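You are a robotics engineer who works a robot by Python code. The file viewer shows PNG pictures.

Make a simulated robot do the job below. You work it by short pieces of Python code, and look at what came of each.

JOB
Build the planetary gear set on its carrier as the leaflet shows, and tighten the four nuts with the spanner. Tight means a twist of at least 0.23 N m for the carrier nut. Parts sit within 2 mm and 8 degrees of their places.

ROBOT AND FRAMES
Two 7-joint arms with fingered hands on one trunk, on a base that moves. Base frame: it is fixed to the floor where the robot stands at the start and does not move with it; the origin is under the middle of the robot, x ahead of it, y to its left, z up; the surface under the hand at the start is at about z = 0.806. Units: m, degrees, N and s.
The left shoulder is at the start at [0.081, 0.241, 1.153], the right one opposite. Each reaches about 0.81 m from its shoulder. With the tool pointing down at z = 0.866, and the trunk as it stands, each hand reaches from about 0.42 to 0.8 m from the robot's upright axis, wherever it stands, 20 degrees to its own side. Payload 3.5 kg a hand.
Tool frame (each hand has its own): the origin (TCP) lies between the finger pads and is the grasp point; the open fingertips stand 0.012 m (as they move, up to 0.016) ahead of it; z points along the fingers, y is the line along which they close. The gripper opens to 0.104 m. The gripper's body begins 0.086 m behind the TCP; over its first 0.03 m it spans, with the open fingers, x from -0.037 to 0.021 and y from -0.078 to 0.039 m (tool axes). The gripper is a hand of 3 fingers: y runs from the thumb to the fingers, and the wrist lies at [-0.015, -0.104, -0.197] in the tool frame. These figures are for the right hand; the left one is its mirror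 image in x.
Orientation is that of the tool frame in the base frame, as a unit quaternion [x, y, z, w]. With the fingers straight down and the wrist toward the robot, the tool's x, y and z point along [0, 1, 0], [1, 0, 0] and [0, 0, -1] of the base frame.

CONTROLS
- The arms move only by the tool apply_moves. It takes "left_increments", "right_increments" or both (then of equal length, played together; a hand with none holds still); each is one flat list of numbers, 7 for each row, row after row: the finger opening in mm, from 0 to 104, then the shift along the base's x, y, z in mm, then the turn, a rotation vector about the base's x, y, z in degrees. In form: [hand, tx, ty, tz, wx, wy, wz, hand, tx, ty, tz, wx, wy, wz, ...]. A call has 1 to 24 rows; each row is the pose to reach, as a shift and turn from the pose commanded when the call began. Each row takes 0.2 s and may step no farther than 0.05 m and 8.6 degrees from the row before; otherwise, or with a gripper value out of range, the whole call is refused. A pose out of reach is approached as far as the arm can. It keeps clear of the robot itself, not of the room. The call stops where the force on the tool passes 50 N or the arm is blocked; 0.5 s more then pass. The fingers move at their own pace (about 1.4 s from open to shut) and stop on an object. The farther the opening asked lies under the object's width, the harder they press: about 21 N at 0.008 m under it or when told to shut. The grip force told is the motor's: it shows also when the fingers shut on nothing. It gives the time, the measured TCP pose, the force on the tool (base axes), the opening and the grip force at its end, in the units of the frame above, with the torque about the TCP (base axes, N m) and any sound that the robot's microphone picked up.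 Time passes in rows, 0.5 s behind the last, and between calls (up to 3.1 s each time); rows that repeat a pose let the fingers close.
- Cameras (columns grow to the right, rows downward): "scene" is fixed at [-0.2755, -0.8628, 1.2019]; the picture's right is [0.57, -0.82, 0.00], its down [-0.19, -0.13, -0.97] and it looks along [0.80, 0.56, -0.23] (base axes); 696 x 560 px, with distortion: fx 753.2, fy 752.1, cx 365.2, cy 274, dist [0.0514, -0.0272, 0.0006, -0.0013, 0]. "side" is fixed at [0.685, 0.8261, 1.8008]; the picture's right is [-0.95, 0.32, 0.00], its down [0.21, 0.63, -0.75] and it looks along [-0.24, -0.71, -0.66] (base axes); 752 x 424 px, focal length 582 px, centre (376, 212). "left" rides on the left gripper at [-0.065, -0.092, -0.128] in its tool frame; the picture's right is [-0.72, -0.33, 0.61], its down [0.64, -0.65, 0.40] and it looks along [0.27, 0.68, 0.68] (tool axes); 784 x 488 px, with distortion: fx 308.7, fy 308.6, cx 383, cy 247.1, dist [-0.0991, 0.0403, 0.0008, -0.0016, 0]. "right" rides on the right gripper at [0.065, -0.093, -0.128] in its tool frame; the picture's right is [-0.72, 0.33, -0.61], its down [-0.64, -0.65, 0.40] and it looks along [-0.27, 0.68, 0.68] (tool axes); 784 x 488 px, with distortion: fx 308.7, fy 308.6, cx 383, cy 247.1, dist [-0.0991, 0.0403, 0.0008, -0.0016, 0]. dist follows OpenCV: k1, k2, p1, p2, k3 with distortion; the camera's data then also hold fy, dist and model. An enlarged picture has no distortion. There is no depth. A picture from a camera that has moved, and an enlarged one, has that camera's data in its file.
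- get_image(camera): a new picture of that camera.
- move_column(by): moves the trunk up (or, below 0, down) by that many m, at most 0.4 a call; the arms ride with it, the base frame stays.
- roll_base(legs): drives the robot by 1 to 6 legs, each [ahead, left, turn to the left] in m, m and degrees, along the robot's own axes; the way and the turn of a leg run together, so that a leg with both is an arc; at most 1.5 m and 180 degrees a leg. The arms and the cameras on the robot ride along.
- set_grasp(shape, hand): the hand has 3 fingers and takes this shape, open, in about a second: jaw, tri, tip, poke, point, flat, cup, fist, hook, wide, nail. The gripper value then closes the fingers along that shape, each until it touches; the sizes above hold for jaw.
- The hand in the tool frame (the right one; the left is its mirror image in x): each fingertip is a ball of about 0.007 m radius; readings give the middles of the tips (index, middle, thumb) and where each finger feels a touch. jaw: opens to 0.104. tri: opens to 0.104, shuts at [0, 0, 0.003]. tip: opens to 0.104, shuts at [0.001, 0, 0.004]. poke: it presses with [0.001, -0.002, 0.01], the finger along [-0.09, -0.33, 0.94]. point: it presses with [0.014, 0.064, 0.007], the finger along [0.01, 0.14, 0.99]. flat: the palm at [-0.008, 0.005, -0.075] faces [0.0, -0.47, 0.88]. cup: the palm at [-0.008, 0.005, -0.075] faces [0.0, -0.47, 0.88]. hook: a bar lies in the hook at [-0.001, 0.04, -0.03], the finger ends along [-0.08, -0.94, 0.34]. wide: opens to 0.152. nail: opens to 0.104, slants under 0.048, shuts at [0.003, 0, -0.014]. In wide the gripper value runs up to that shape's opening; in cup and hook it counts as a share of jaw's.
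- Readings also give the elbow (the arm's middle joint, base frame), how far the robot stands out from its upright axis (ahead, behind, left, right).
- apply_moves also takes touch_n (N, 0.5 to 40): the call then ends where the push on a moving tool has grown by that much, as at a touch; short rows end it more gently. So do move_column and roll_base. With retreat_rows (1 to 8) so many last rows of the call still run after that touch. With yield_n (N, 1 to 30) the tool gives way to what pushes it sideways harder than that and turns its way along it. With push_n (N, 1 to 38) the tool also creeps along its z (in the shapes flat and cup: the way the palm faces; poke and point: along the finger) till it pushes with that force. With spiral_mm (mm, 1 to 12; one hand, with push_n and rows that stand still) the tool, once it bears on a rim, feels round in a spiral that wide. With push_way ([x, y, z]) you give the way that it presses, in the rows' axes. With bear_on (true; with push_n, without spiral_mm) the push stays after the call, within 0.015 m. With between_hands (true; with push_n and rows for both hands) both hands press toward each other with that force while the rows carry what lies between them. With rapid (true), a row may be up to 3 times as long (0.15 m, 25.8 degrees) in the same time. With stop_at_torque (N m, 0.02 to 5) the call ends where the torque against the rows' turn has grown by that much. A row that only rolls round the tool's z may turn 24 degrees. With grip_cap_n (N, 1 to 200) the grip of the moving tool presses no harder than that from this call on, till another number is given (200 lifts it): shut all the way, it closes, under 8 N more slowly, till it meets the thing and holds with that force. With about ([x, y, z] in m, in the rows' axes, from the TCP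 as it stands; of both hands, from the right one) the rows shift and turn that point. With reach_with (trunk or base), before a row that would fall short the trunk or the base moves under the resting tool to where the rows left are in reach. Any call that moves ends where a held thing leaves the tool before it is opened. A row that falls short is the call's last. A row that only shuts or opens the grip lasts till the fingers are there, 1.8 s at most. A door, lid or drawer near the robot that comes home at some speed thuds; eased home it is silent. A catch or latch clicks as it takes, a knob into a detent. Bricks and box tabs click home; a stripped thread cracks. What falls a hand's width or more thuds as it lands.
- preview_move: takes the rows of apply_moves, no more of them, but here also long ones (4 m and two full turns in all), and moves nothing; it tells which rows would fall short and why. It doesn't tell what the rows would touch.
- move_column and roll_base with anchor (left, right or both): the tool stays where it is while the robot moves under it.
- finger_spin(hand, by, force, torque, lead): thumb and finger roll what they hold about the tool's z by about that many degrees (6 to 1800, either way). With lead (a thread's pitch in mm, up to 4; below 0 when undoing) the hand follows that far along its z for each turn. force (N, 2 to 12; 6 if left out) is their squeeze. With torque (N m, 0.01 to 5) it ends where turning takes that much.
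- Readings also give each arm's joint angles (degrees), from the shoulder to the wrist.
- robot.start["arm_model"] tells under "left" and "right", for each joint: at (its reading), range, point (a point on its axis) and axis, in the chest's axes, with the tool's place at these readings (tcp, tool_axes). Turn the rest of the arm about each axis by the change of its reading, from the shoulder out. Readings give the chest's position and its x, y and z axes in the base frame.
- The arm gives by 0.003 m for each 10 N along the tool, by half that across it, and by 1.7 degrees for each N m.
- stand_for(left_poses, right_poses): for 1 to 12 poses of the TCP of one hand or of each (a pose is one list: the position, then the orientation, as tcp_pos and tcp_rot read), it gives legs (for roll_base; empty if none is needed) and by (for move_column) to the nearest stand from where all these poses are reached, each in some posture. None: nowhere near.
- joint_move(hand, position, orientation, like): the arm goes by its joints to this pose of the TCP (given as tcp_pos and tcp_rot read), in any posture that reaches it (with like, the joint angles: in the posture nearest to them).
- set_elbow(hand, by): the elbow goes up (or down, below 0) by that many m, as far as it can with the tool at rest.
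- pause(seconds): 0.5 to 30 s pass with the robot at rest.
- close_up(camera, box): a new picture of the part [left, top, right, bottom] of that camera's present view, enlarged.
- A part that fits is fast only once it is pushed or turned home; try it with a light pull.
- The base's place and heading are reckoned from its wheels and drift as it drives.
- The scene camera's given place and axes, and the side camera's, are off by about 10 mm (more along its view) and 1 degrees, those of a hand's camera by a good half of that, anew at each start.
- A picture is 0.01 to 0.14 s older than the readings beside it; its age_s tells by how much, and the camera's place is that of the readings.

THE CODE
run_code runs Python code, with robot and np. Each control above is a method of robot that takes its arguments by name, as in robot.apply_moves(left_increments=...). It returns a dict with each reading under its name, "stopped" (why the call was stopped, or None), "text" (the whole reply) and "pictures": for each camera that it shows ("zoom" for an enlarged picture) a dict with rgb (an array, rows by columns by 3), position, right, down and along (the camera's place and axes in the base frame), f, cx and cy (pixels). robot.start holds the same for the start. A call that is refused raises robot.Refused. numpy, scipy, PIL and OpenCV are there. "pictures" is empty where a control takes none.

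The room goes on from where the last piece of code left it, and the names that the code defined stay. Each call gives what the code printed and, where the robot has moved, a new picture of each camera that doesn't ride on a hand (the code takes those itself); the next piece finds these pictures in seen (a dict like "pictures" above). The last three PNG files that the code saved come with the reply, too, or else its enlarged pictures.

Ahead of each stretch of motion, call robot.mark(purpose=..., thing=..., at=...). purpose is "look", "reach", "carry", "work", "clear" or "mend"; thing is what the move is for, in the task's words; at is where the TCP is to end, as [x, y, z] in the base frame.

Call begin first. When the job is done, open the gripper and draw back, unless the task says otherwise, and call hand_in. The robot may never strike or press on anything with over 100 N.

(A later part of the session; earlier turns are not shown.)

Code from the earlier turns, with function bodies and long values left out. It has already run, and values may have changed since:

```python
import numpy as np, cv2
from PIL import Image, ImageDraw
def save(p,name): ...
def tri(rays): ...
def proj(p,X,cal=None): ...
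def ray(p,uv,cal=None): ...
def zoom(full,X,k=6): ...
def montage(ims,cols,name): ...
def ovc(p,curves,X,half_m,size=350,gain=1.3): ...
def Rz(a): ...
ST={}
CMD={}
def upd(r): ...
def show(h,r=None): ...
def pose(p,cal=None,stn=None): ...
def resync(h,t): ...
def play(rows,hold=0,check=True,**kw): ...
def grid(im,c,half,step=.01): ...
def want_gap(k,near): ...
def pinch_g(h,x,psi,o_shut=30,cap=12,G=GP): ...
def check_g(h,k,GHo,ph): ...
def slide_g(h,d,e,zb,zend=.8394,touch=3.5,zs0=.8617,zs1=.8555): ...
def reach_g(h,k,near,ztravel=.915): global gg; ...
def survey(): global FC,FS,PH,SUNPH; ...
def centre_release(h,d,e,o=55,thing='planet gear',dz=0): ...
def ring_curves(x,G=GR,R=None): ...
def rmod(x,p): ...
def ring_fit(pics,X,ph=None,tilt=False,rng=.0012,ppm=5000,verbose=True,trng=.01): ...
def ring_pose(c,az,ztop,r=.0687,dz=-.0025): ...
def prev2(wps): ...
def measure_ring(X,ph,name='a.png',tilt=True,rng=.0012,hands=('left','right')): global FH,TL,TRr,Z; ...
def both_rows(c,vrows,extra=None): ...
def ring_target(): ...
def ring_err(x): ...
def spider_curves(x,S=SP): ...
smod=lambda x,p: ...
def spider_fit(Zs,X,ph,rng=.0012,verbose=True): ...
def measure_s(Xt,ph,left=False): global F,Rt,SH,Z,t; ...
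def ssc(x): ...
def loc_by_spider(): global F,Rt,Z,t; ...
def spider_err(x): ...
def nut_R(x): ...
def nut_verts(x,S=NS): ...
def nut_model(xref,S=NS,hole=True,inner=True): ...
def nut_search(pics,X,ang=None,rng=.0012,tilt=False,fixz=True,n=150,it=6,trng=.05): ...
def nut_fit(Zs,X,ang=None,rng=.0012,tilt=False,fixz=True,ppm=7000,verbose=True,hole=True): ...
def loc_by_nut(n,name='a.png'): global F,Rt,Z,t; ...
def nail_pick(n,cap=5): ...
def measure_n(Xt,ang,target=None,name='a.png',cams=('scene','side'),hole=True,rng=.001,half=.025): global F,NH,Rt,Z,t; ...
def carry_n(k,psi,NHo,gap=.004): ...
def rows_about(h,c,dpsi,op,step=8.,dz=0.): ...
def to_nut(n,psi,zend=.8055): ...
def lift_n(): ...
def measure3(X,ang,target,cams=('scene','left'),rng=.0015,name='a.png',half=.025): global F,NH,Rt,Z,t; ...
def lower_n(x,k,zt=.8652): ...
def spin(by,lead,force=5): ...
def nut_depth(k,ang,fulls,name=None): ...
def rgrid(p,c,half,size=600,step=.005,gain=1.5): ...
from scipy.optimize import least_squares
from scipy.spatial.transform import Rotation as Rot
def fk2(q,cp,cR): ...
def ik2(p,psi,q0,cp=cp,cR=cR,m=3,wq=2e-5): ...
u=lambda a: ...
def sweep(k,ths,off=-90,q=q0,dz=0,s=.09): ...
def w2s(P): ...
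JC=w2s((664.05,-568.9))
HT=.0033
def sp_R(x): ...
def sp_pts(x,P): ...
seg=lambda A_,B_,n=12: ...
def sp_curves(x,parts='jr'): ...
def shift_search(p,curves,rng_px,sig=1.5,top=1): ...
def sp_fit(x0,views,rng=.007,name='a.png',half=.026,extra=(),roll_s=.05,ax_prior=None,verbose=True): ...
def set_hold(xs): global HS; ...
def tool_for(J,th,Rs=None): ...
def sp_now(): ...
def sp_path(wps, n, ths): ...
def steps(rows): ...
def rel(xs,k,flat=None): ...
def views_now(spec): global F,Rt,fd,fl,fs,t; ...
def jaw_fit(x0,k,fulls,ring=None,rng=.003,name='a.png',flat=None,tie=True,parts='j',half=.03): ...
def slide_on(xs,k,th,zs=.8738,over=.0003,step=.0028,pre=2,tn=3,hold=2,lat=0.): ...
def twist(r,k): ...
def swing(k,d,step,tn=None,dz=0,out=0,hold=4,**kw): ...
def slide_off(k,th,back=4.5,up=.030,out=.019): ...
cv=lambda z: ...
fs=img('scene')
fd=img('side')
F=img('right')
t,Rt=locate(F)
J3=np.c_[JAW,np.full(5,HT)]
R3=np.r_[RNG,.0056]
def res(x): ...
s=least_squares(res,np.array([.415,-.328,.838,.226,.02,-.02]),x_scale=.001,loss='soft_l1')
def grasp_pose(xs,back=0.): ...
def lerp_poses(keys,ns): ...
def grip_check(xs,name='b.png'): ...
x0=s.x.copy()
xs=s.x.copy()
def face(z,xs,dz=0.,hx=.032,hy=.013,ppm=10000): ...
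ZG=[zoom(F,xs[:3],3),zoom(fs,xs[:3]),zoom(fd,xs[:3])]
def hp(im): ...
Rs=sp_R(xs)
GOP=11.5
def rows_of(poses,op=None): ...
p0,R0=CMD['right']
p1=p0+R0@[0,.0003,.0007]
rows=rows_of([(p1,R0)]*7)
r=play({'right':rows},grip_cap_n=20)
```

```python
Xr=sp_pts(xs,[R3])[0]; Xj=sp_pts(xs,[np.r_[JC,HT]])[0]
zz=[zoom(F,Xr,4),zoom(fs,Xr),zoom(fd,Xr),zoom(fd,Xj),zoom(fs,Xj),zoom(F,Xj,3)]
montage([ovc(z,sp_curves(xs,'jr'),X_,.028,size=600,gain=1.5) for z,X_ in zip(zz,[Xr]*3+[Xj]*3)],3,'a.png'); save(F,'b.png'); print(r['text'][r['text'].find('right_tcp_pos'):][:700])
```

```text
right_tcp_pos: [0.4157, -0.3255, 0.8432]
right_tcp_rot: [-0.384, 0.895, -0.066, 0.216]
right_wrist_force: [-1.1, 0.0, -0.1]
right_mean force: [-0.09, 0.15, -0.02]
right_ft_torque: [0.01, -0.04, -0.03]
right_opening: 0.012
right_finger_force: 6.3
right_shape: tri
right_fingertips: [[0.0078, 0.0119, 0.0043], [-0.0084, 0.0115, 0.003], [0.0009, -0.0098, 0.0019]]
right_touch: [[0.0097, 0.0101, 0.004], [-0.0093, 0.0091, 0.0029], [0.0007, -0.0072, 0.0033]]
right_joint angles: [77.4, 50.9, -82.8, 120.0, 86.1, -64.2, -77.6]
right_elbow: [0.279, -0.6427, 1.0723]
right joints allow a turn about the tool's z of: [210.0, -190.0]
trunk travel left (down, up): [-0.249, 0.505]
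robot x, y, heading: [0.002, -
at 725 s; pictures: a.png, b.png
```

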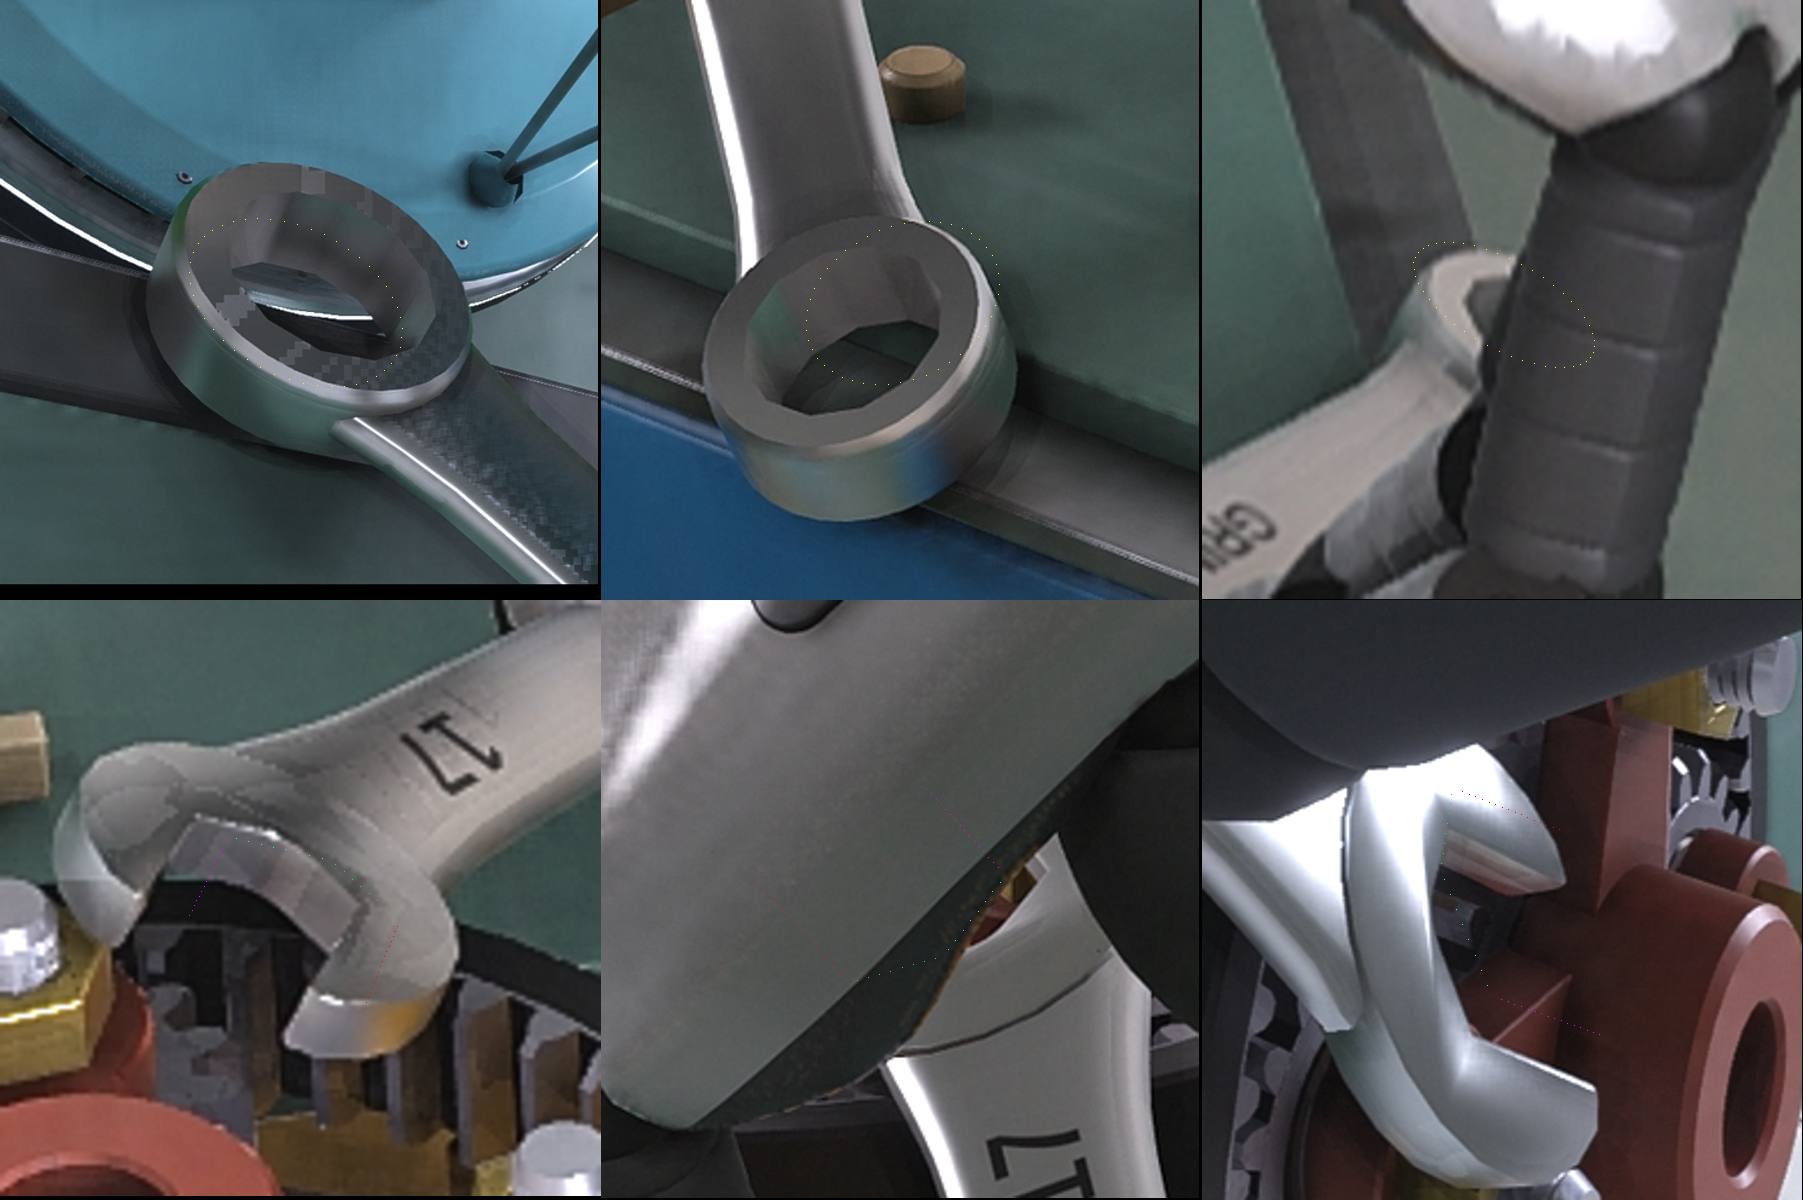

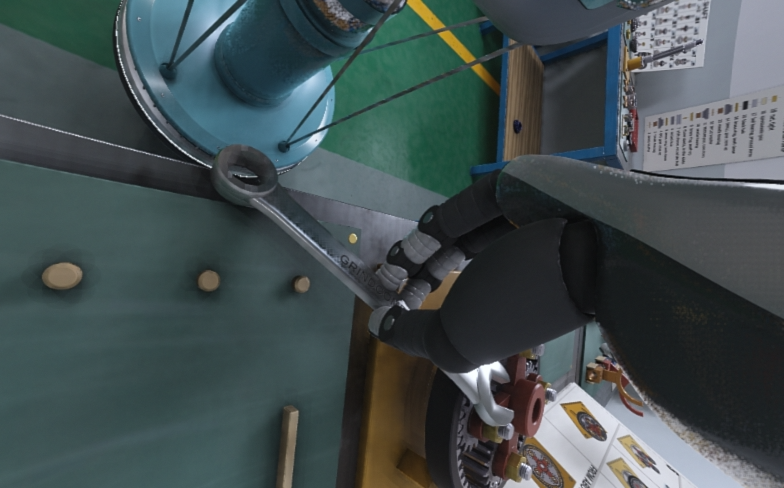

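```python
def m2z(z,X_,half,size,uv):
    c=proj(z,X_[None])[0]; h=half*z['f']/((X_-pose(z)[0])@np.array(z['along'])); return c+(np.array(uv,float)/size*2-1)*h
def m2z_cal(z,X_,half,size,uv,P_model,uv_model):
    # linear map from two known model points in the montage
    a=proj(z,P_model); k=np.linalg.norm(a[1]-a[0])/np.linalg.norm(np.subtract(uv_model[1],uv_model[0])); return a[0]+(np.array(uv,float)-uv_model[0])*k
pts=[(3,J3[3],(197,817-600)),(3,J3[2],(272,830-600)),(3,J3[1],(360,903-600)),(3,J3[0],(315,990-600)),(3,J3[4],(138,893-600)),
     (5,J3[3],(1467-1201,1036-600)),(5,J3[4],(1590-1201,1088-600)),(5,J3[1],(1447-1201,822-600)),(5,J3[0],(1561-1201,876-600)),(0,R3,(333,277)),(1,R3,(845-600,331))]
XX=[Xr]*3+[Xj]*3
obs=[(zz[i],L,m2z(zz[i],XX[i],.028,600,uv)) for i,L,uv in pts]
s2=least_squares(res,xs,x_scale=.001,loss='soft_l1'); print(s2.x,s2.fun.round(1)); x2=s2.x; R2=sp_R(x2); print(np.degrees(np.arcsin(R2[2,:2])))
ZG=[zoom(F,xs[:3],4.5),zoom(fs,xs[:3]),zoom(fd,xs[:3])]
for dz in (-.002,-.001,0,.001,.002):
    I=[hp(face(z,x2,dz)) for z in ZG]; out=[]
    for i,j in ((0,1),(0,2),(1,2)):
        m=cv2.matchTemplate(I[j],I[i][85:175,330:570],cv2.TM_CCOEFF_NORMED); k=np.unravel_index(m.argmax(),m.shape); out.append(((k[1]-330)/10,(k[0]-85)/10,round(float(m.max()),2)))
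    print(dz,np.round(out,2).tolist())
montage([Image.fromarray(face(z,x2)) for z in ZG],1,'a.png'); grip_check(x2)
montage([ovc(z,[],xs[:3],.022,size=620,gain=1.6) for z in ZG],3,'c.png')
```

```text
[ 0.4144 -0.3262  0.8405  0.2234  0.0018 -0.0488] [-0.7 -0.1  2.2  1.2  0.1 -0.2 -0.1 -0.4  0.1  0.2  0.3  0.   0.3  0.1 -0.5  0.2 -0.1  0.3 -0.1 -0.1  0.   0. ]
[-20.6437  18.04  ]
-0.002 [[-2.0, 1.7, 0.81], [6.0, 3.6, 0.5], [2.7, 1.9, 0.36]]
-0.001 [[-1.3, 0.9, 0.83], [3.8, 2.2, 0.61], [5.1, 1.3, 0.7]]
0 [[-0.6, 0.2, 0.82], [1.5, 0.7, 0.61], [2.2, 0.6, 0.7]]
0.001 [[0.1, -0.6, 0.81], [-0.7, -0.7, 0.59], [-0.8, -0.1, 0.71]]
0.002 [[0.8, -1.4, 0.79], [-2.9, -2.2, 0.56], [-3.7, -0.8, 0.7]]
 tips in spanner frame [[5.8, -12.0, -1.5], [-10.4, -12.3, -0.3], [-2.1, 9.4, -0.1]] G in tool [ 2.6 -0.3  2.2] rot [ 2.7  0.3 -2.8]
at 725 s; pictures: a.png, b.png, c.png
```

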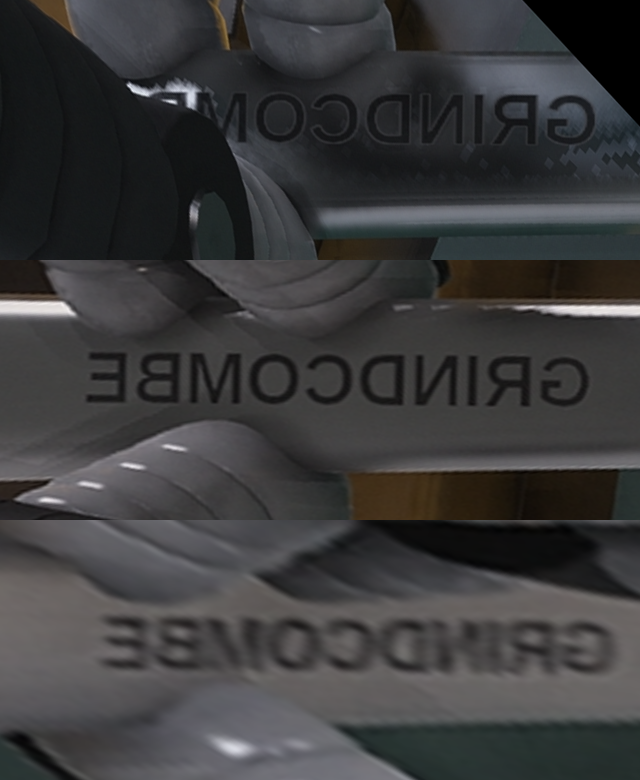

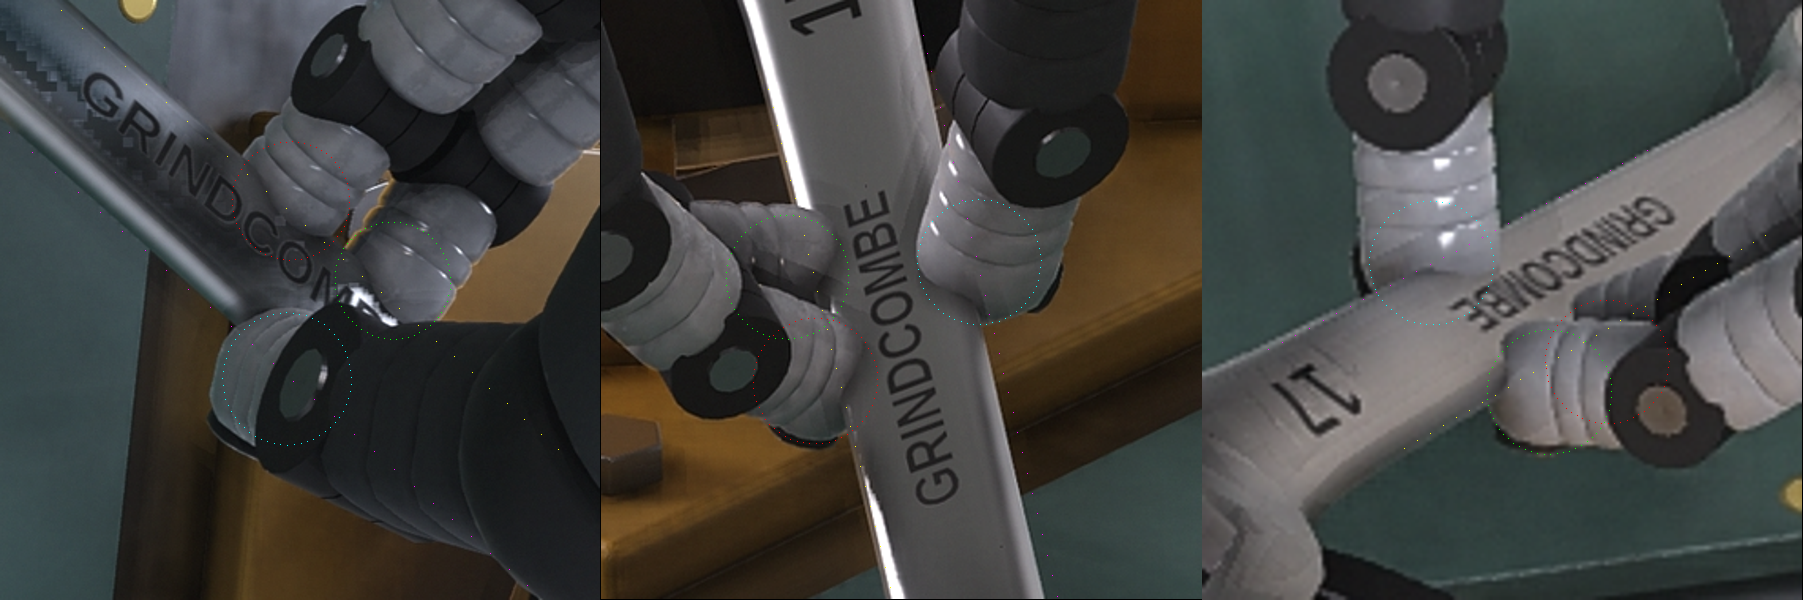

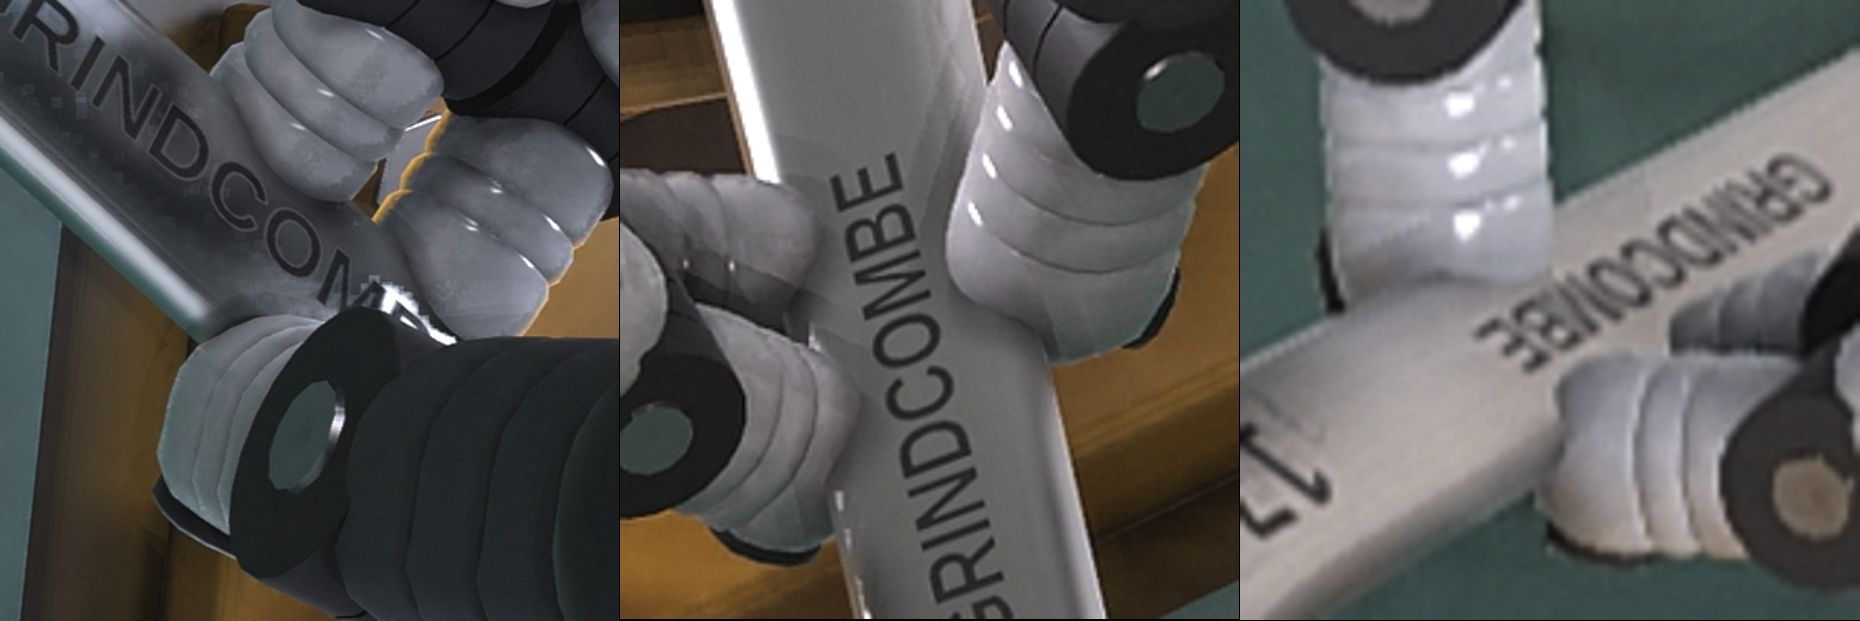

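```python
r=robot.pause(seconds=1); upd(r); show('right',r); print(r['right_fingertips'],r.get('right_touch'),r.get('right_mean force'))
V=views_now([('side','j'),('scene','r')])
ZG=[zoom(F,xs[:3],4.5),zoom(fs,xs[:3]),zoom(fd,xs[:3])]
montage([ovc(z,[],xs[:3],.022,size=620,gain=1.6) for z in ZG],3,'c.png')
```

```text
t=725.9 right tcp [ 0.4156 -0.3255  0.8432] psi 133.4 err [ 0.8 -1.2 -0.1] [ 0.3  0.1 -0.1] F [-0.2, -0.7, 0.2] T [-0.01, 0.0, 0.0] open 0.0113 grip 3.2 | stopped: None
[[0.0078, 0.0119, 0.0043], [-0.0086, 0.0117, 0.0041], [-0.0001, -0.0108, 0.0021]] [[0.0082, 0.0095, 0.0043], [-0.0089, 0.0086, 0.0032], [-0.0004, -0.0075, 0.002]] [-0.55, -0.03, -0.15]
loc ['dR_nl', 'N', 'L', 'R', 'F'] maxres 1.3 stn [-1.6 -0.1 -2. ] [0.11 0.12 0.01] tool [ 0.4147 -0.3244  0.8433] minus cmd [-0.1 -0.1  0.1] [0.16 0.21 0.04]
at 726 s; pictures: scene, side, c.png
```

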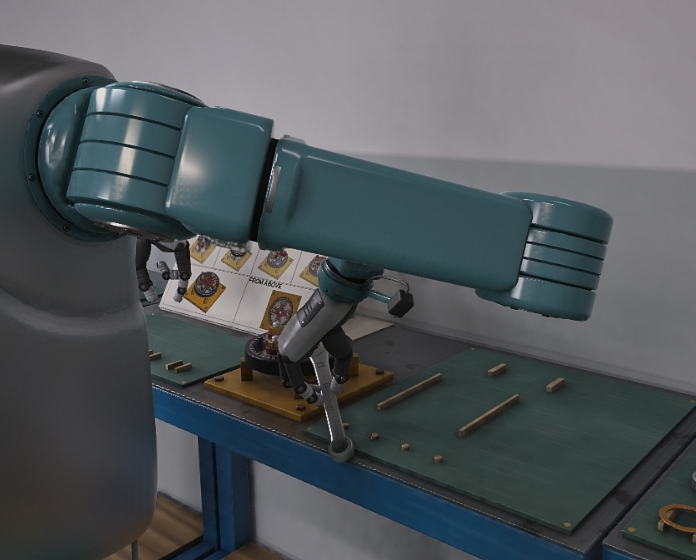

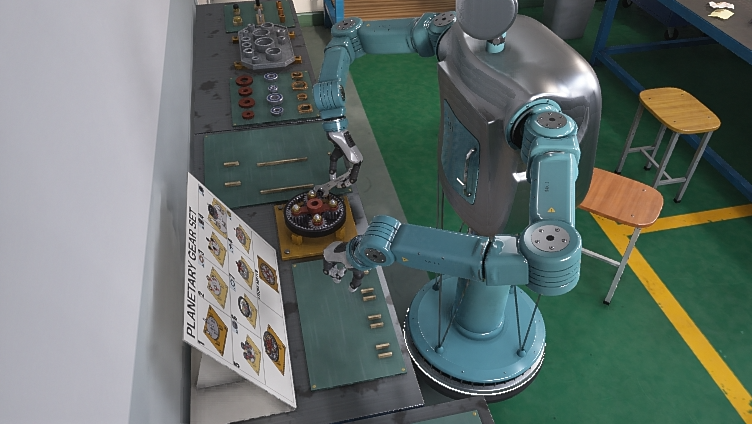

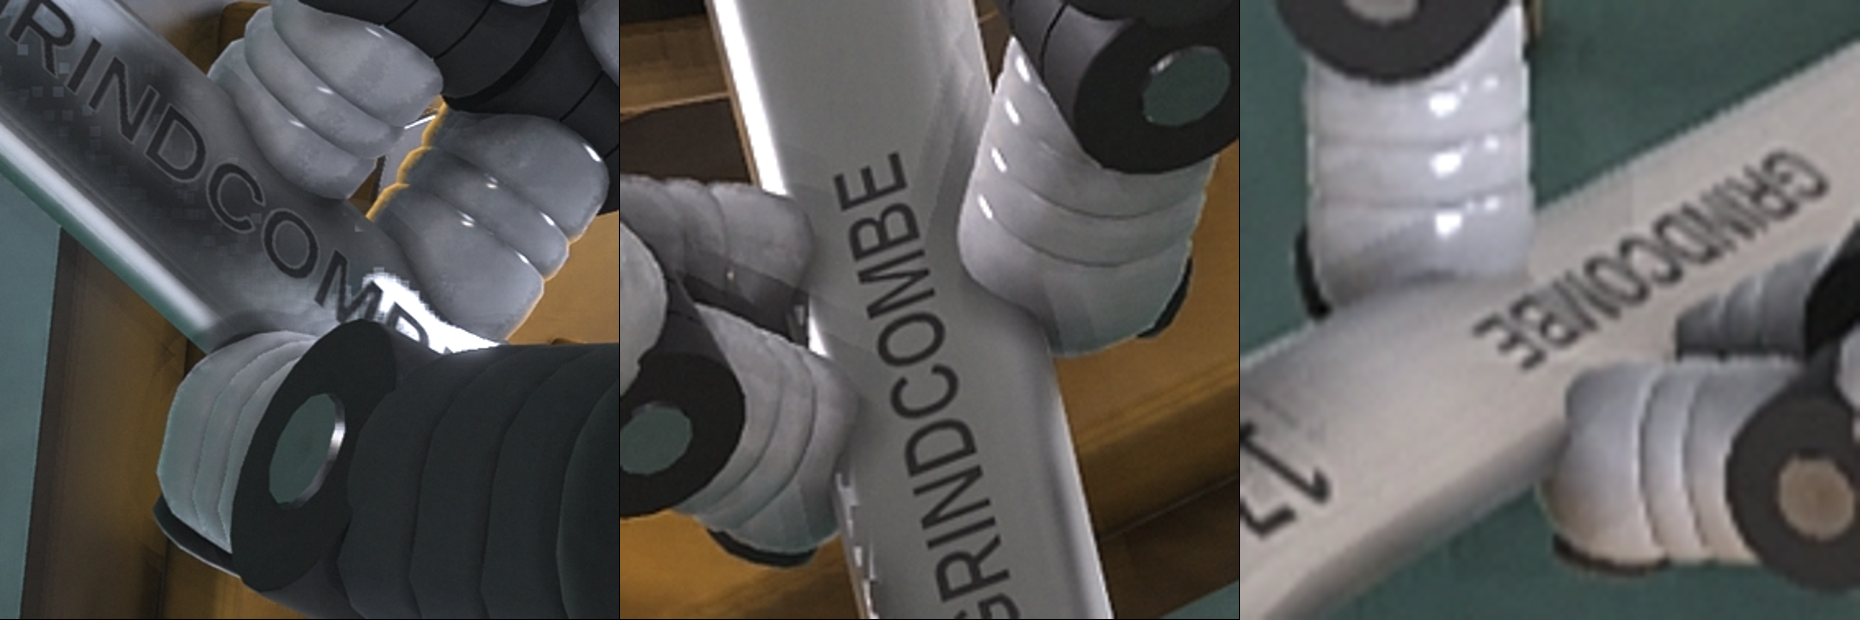

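```python
GOP=8.
rows=rows_of([CMD['right']]*3)
r=play({'right':rows}); print(ST['right_fingertips'],r.get('right_touch'),r.get('right_mean force'))
V=views_now([('side','j'),('scene','r')])
ZG=[zoom(F,xs[:3],4.5),zoom(fs,xs[:3]),zoom(fd,xs[:3])]
montage([ovc(z,[],xs[:3],.022,size=620,gain=1.6) for z in ZG],3,'c.png')
```

```text
t=726.8 right tcp [ 0.4157 -0.3254  0.8431] psi 133.4 err [ 0.9 -1.1 -0.2] [ 0.3  0.1 -0.1] F [-0.3, 0.8, -0.2] T [-0.01, 0.02, -0.04] open 0.0112 grip 9.0 | stopped: None
[[0.0076, 0.0105, 0.0028], [-0.0078, 0.011, 0.0029], [-0.0001, -0.0108, 0.0021]] [[0.0084, 0.0106, 0.003], [-0.0083, 0.0103, 0.0031], [0.0005, -0.0084, 0.0022]] [-0.59, 0.09, -0.21]
loc ['dR_nl', 'N', 'L', 'R', 'F'] maxres 1.6 stn [-1.6 -0.1 -2. ] [0.1  0.09 0.02] tool [ 0.4147 -0.3243  0.8432] minus cmd [-0.1  0.  -0.1] [0.14 0.19 0.04]
at 727 s; pictures: scene, side, c.png
```

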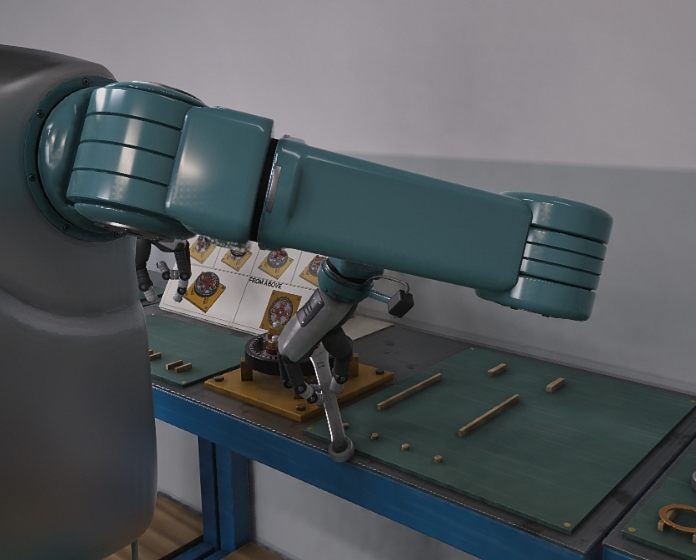

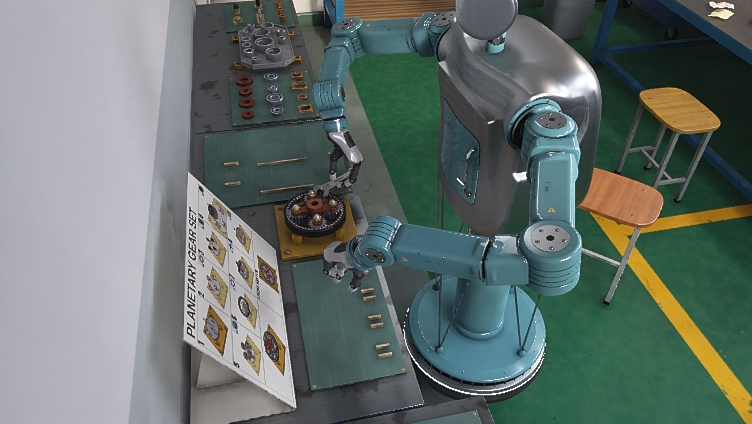

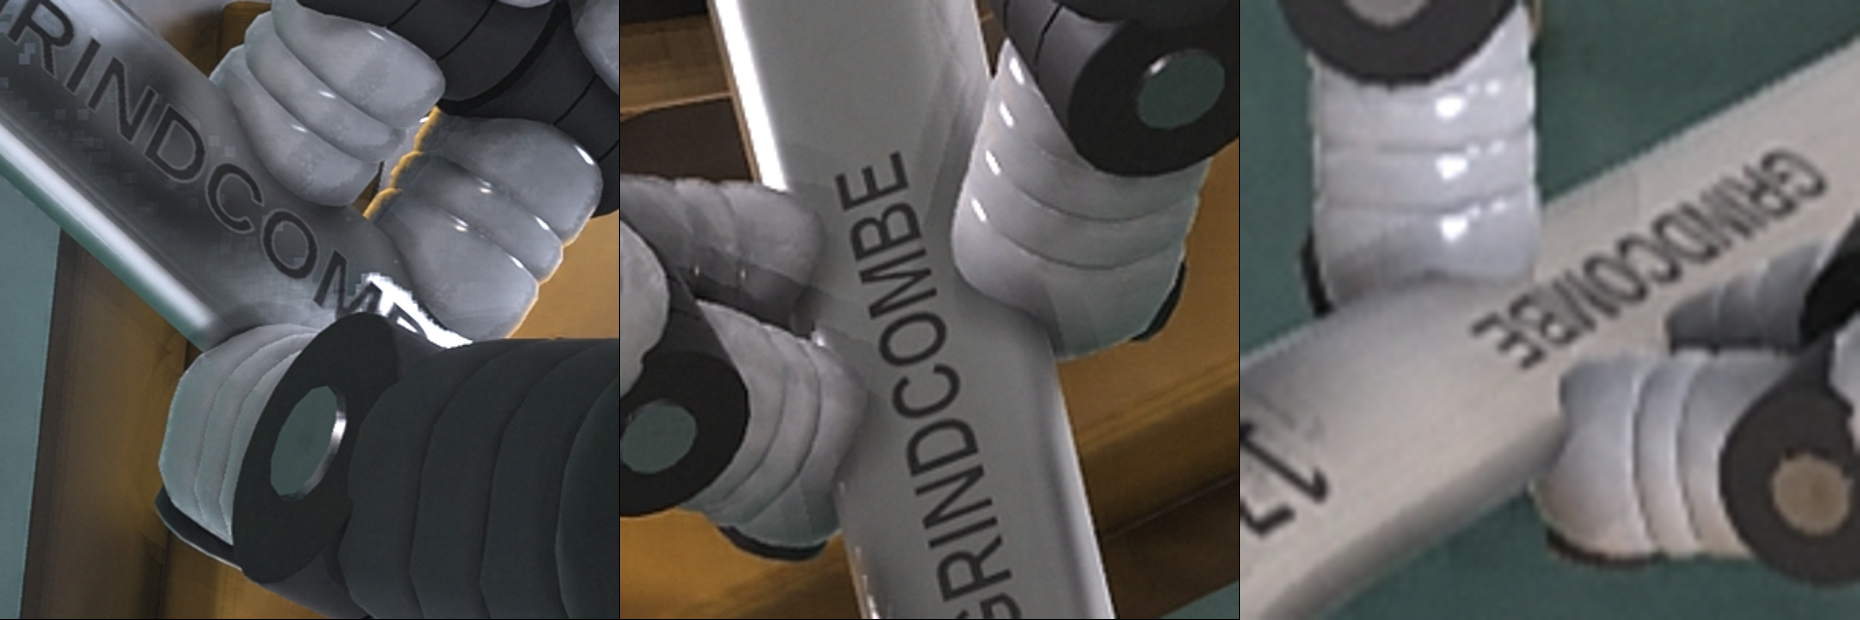

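```python
p0,R0=CMD['right']
poses=[(p0+np.array(d)/1000,R0) for d in ((0,0,1.5),(0,0,4),(.5,-.5,8),(3,-3,13),(8,-7,18),(13,-11,21),(15,-12,22))]; poses+=[poses[-1]]*3
r=play({'right':rows_of(poses)}); print(ST['right_fingertips'],r.get('right_touch'),r.get('right_mean force'))
V=views_now([('side','j'),('right','r'),('scene','r'),('side','r'),('right','j')]); resync('right',t)
x3=x2.copy(); x3[:3]+=[.015,-.012,.0225]
Xr=sp_pts(x3,[R3])[0]; Xj=sp_pts(x3,[np.r_[JC,HT]])[0]
zz=[zoom(F,Xr,4),zoom(fs,Xr),zoom(fs,x3[:3]),zoom(fd,Xj),zoom(fd,x3[:3]),zoom(F,Xj,3)]; XX=[Xr,Xr,x3[:3],Xj,x3[:3],Xj]
montage([ovc(z,sp_curves(x3,'jr'),X_,.028,size=600,gain=1.5) for z,X_ in zip(zz,XX)],3,'a.png')
```

```text
t=729.1 right tcp [ 0.4304 -0.3367  0.8671] psi 133.4 err [ 0.6 -0.4  1.8] [ 0.3  0.1 -0.1] F [1.3, -0.1, 0.5] T [0.0, -0.01, 0.01] open 0.0069 grip 0.0 | stopped: stopped in row 10 (right hand): the held thing left the tool; the commanded pose is now the measured one
    ['stopped in row 10 (right hand): the held thing left the tool; the commanded pose is now the measured one']
[[0.0086, 0.0111, 0.0042], [-0.0089, 0.0102, 0.0037], [0.0006, -0.012, 0.0034]] None [0.04, -0.47, -0.79]
loc ['dR_nl', 'L', 'R', 'F'] maxres 0.9 stn [-2.6  0.2 -2.3] [0.1  0.03 0.05] tool [ 0.4295 -0.3362  0.8665] minus cmd [-0.9  0.5 -0.6] [-0.21  0.05  0.1 ]
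at 729 s; pictures: scene, side, a.png
```

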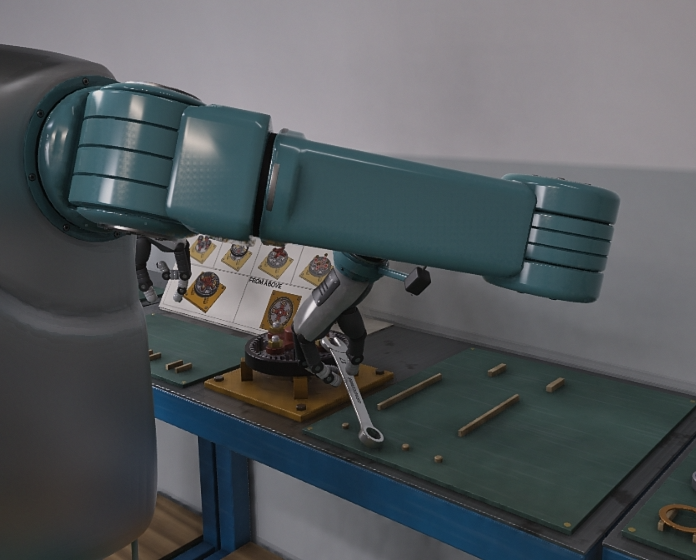

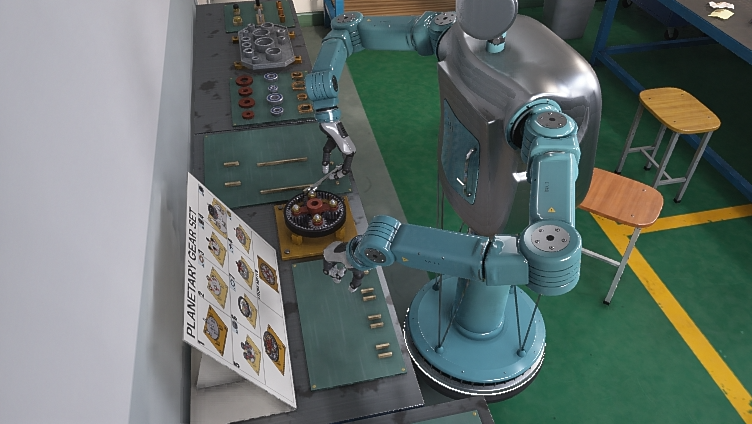

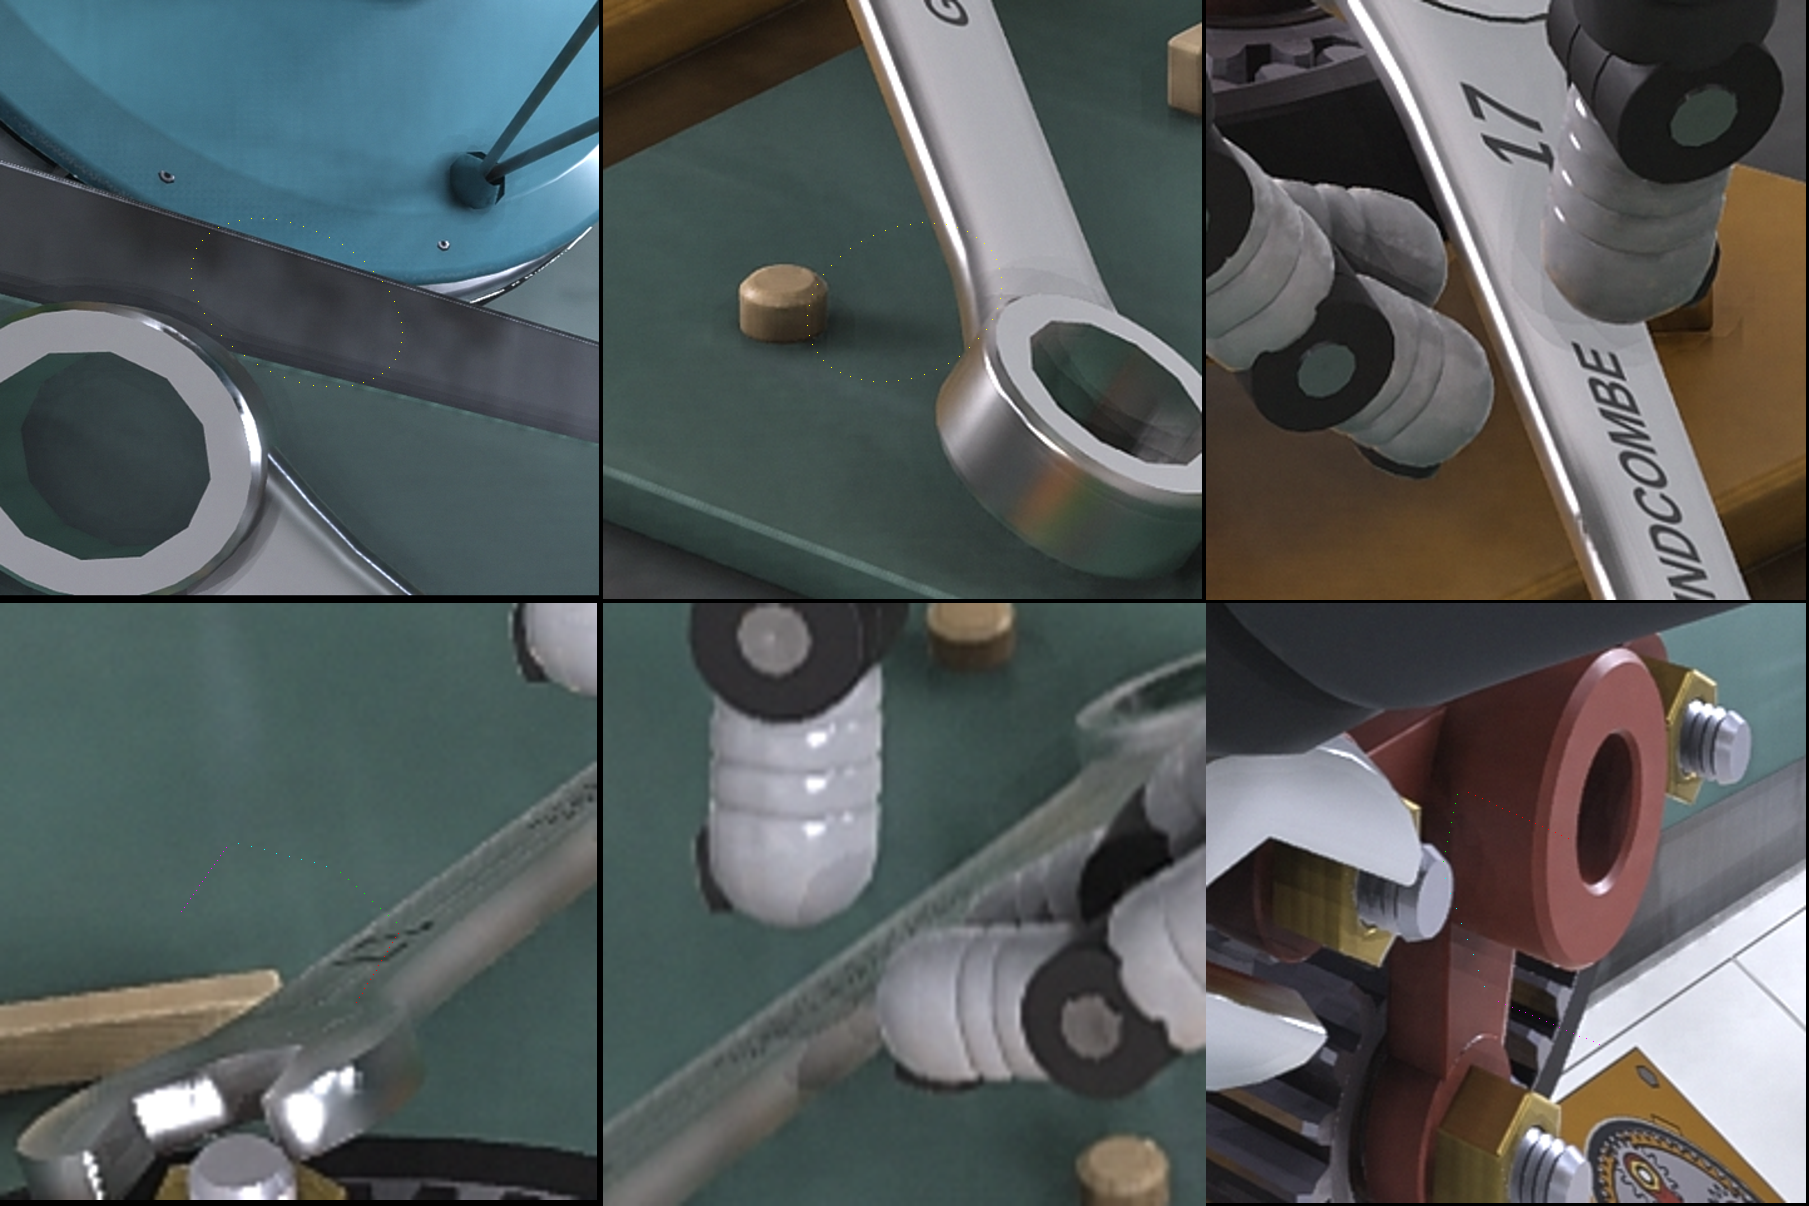

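```python
V=views_now([('side','j'),('scene','r')])
X=np.array([.435,-.345,.845]); zs2=zoom(fs,X,4); zd2=zoom(fd,X,5); save(zs2,'a.png'); save(zd2,'b.png'); save(F,'c.png')
```

```text
loc ['dR_nl', 'L', 'R', 'F'] maxres 0.9 stn [-2.6  0.2 -2.3] [0.1  0.02 0.05] tool [ 0.4295 -0.3362  0.8665] minus cmd [ 0.  0. -0.] [-0.21  0.05  0.1 ]
at 729 s; pictures: a.png, b.png, c.png
```

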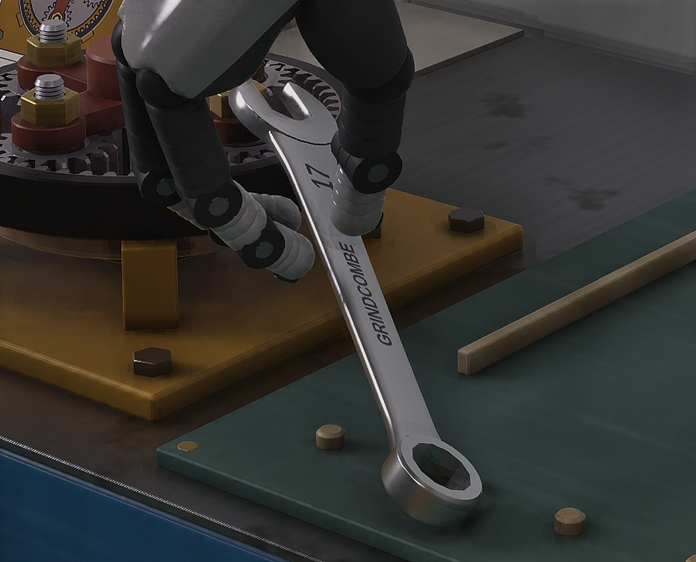

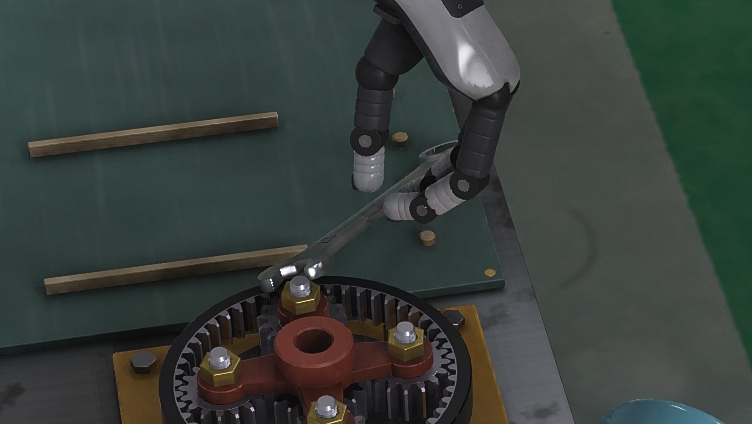

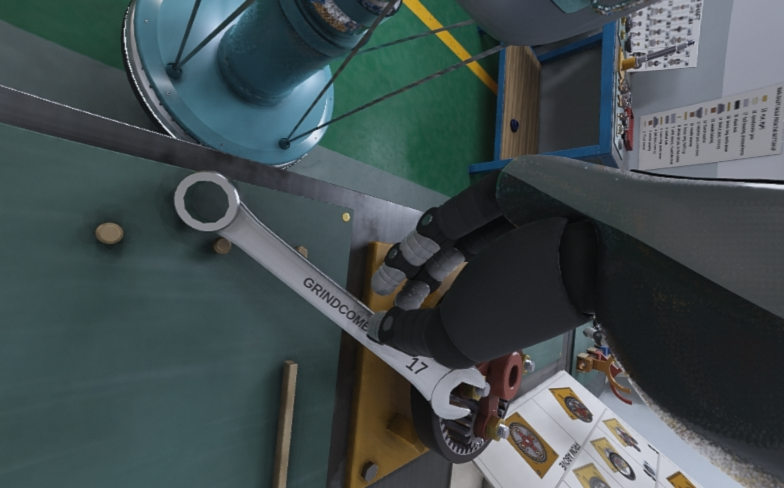

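```python
Xj=np.array([.487,-.277,.873]); zr=zoom(F,Xj,5); zs3=zoom(fs,Xj,6); zd3=zoom(fd,Xj,6)
save(zr,'a.png'); save(zs3,'b.png')
print(tri([ray(zs2,(441,465)),ray(F,(206,201))]))
```

```text
(array([ 0.3814, -0.4157,  0.8235]), array([0.0001, 0.0001]))
at 729 s; pictures: a.png, b.png
```

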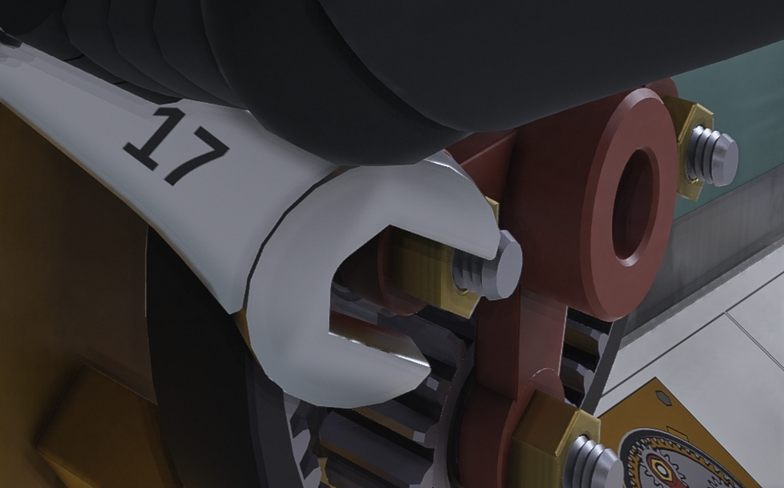

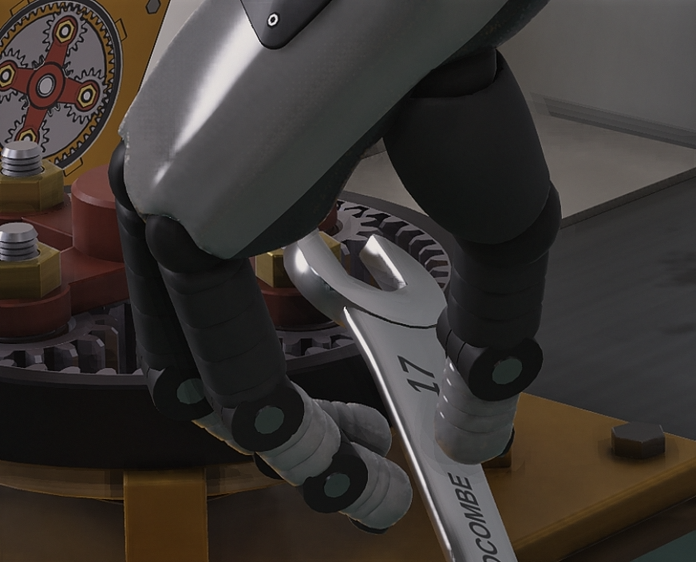

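```python
obs=[(zr,J3[0],(493,260)),(zr,J3[1],(390,225)),(zr,J3[2],(333,269)),(zr,J3[3],(329,331)),(zr,J3[4],(429,367)),
     (zs3,J3[4],(373,234)),(zs3,J3[3],(405,285)),(zs3,J3[2],(388,291)),(zs3,J3[1],(349,276)),(zs2,R3,(441,465)),(F,R3,(206,201))]
s3=least_squares(res,np.array([.435,-.345,.846,.230,.05,0]),x_scale=.001,loss='soft_l1'); print(s3.x,s3.fun.round(1)); print(np.degrees(np.arcsin(sp_R(s3.x)[2,:2])))
xs=sp_fit(s3.x,[(F,'jo'),(fs,'j'),(F,'r'),(fs,'r')],rng=.001,roll_s=.05)
ZG=[zoom(F,xs[:3],3),zoom(fs,xs[:3])]
for dz in (-.001,0,.001):
    I=[hp(face(z,xs,dz)) for z in ZG]; m=cv2.matchTemplate(I[1],I[0][85:175,230:570],cv2.TM_CCOEFF_NORMED); k=np.unravel_index(m.argmax(),m.shape); print(dz,(k[1]-230)/10,(k[0]-85)/10,m.max())
tips=t+F['tips']@Rt.T; print(((tips-xs[:3])@sp_R(xs)*1000).round(1)); print(sp_R(xs))
```

```text
[ 0.4388 -0.3445  0.8449  0.2343  0.0537  0.0235] [ 0.1  0.2 -0.2 -0.2  0.3 -0.5  0.2  0.2  0.3  0.1 -0.1  0.2  0.5  0.1 -0.3  0.4  0.6 -0.   0.1 -0.   0.1  0. ]
[-16.3708 -28.4579]
   right jo [-0.2 -0.3] 0.68;   scene j [-0.2  0.2] 0.6;   right r [0.  0.3] 0.73;   scene r [-0.2  0.3] 0.66;
 spanner G [ 0.4392 -0.3444  0.8444] J [ 0.493  -0.2761  0.8718] theta 233.96 pitch(ring up) -16.30 roll -25.20 [0.51, 0.88, 0.69, 0.88]
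-0.001 -1.7 0.8 0.98525494
0 -0.4 0.0 0.98620695
0.001 1.0 -0.9 0.97279054
[[  1.9 -25.7   1.7]
 [-15.5 -25.8   3.5]
 [ -5.6 -10.1  19. ]]
[[-0.6173  0.7638  0.1883]
 [-0.7335 -0.4723 -0.4888]
 [-0.2845 -0.4399  0.8518]]
at 729 s; pictures: a.png
```

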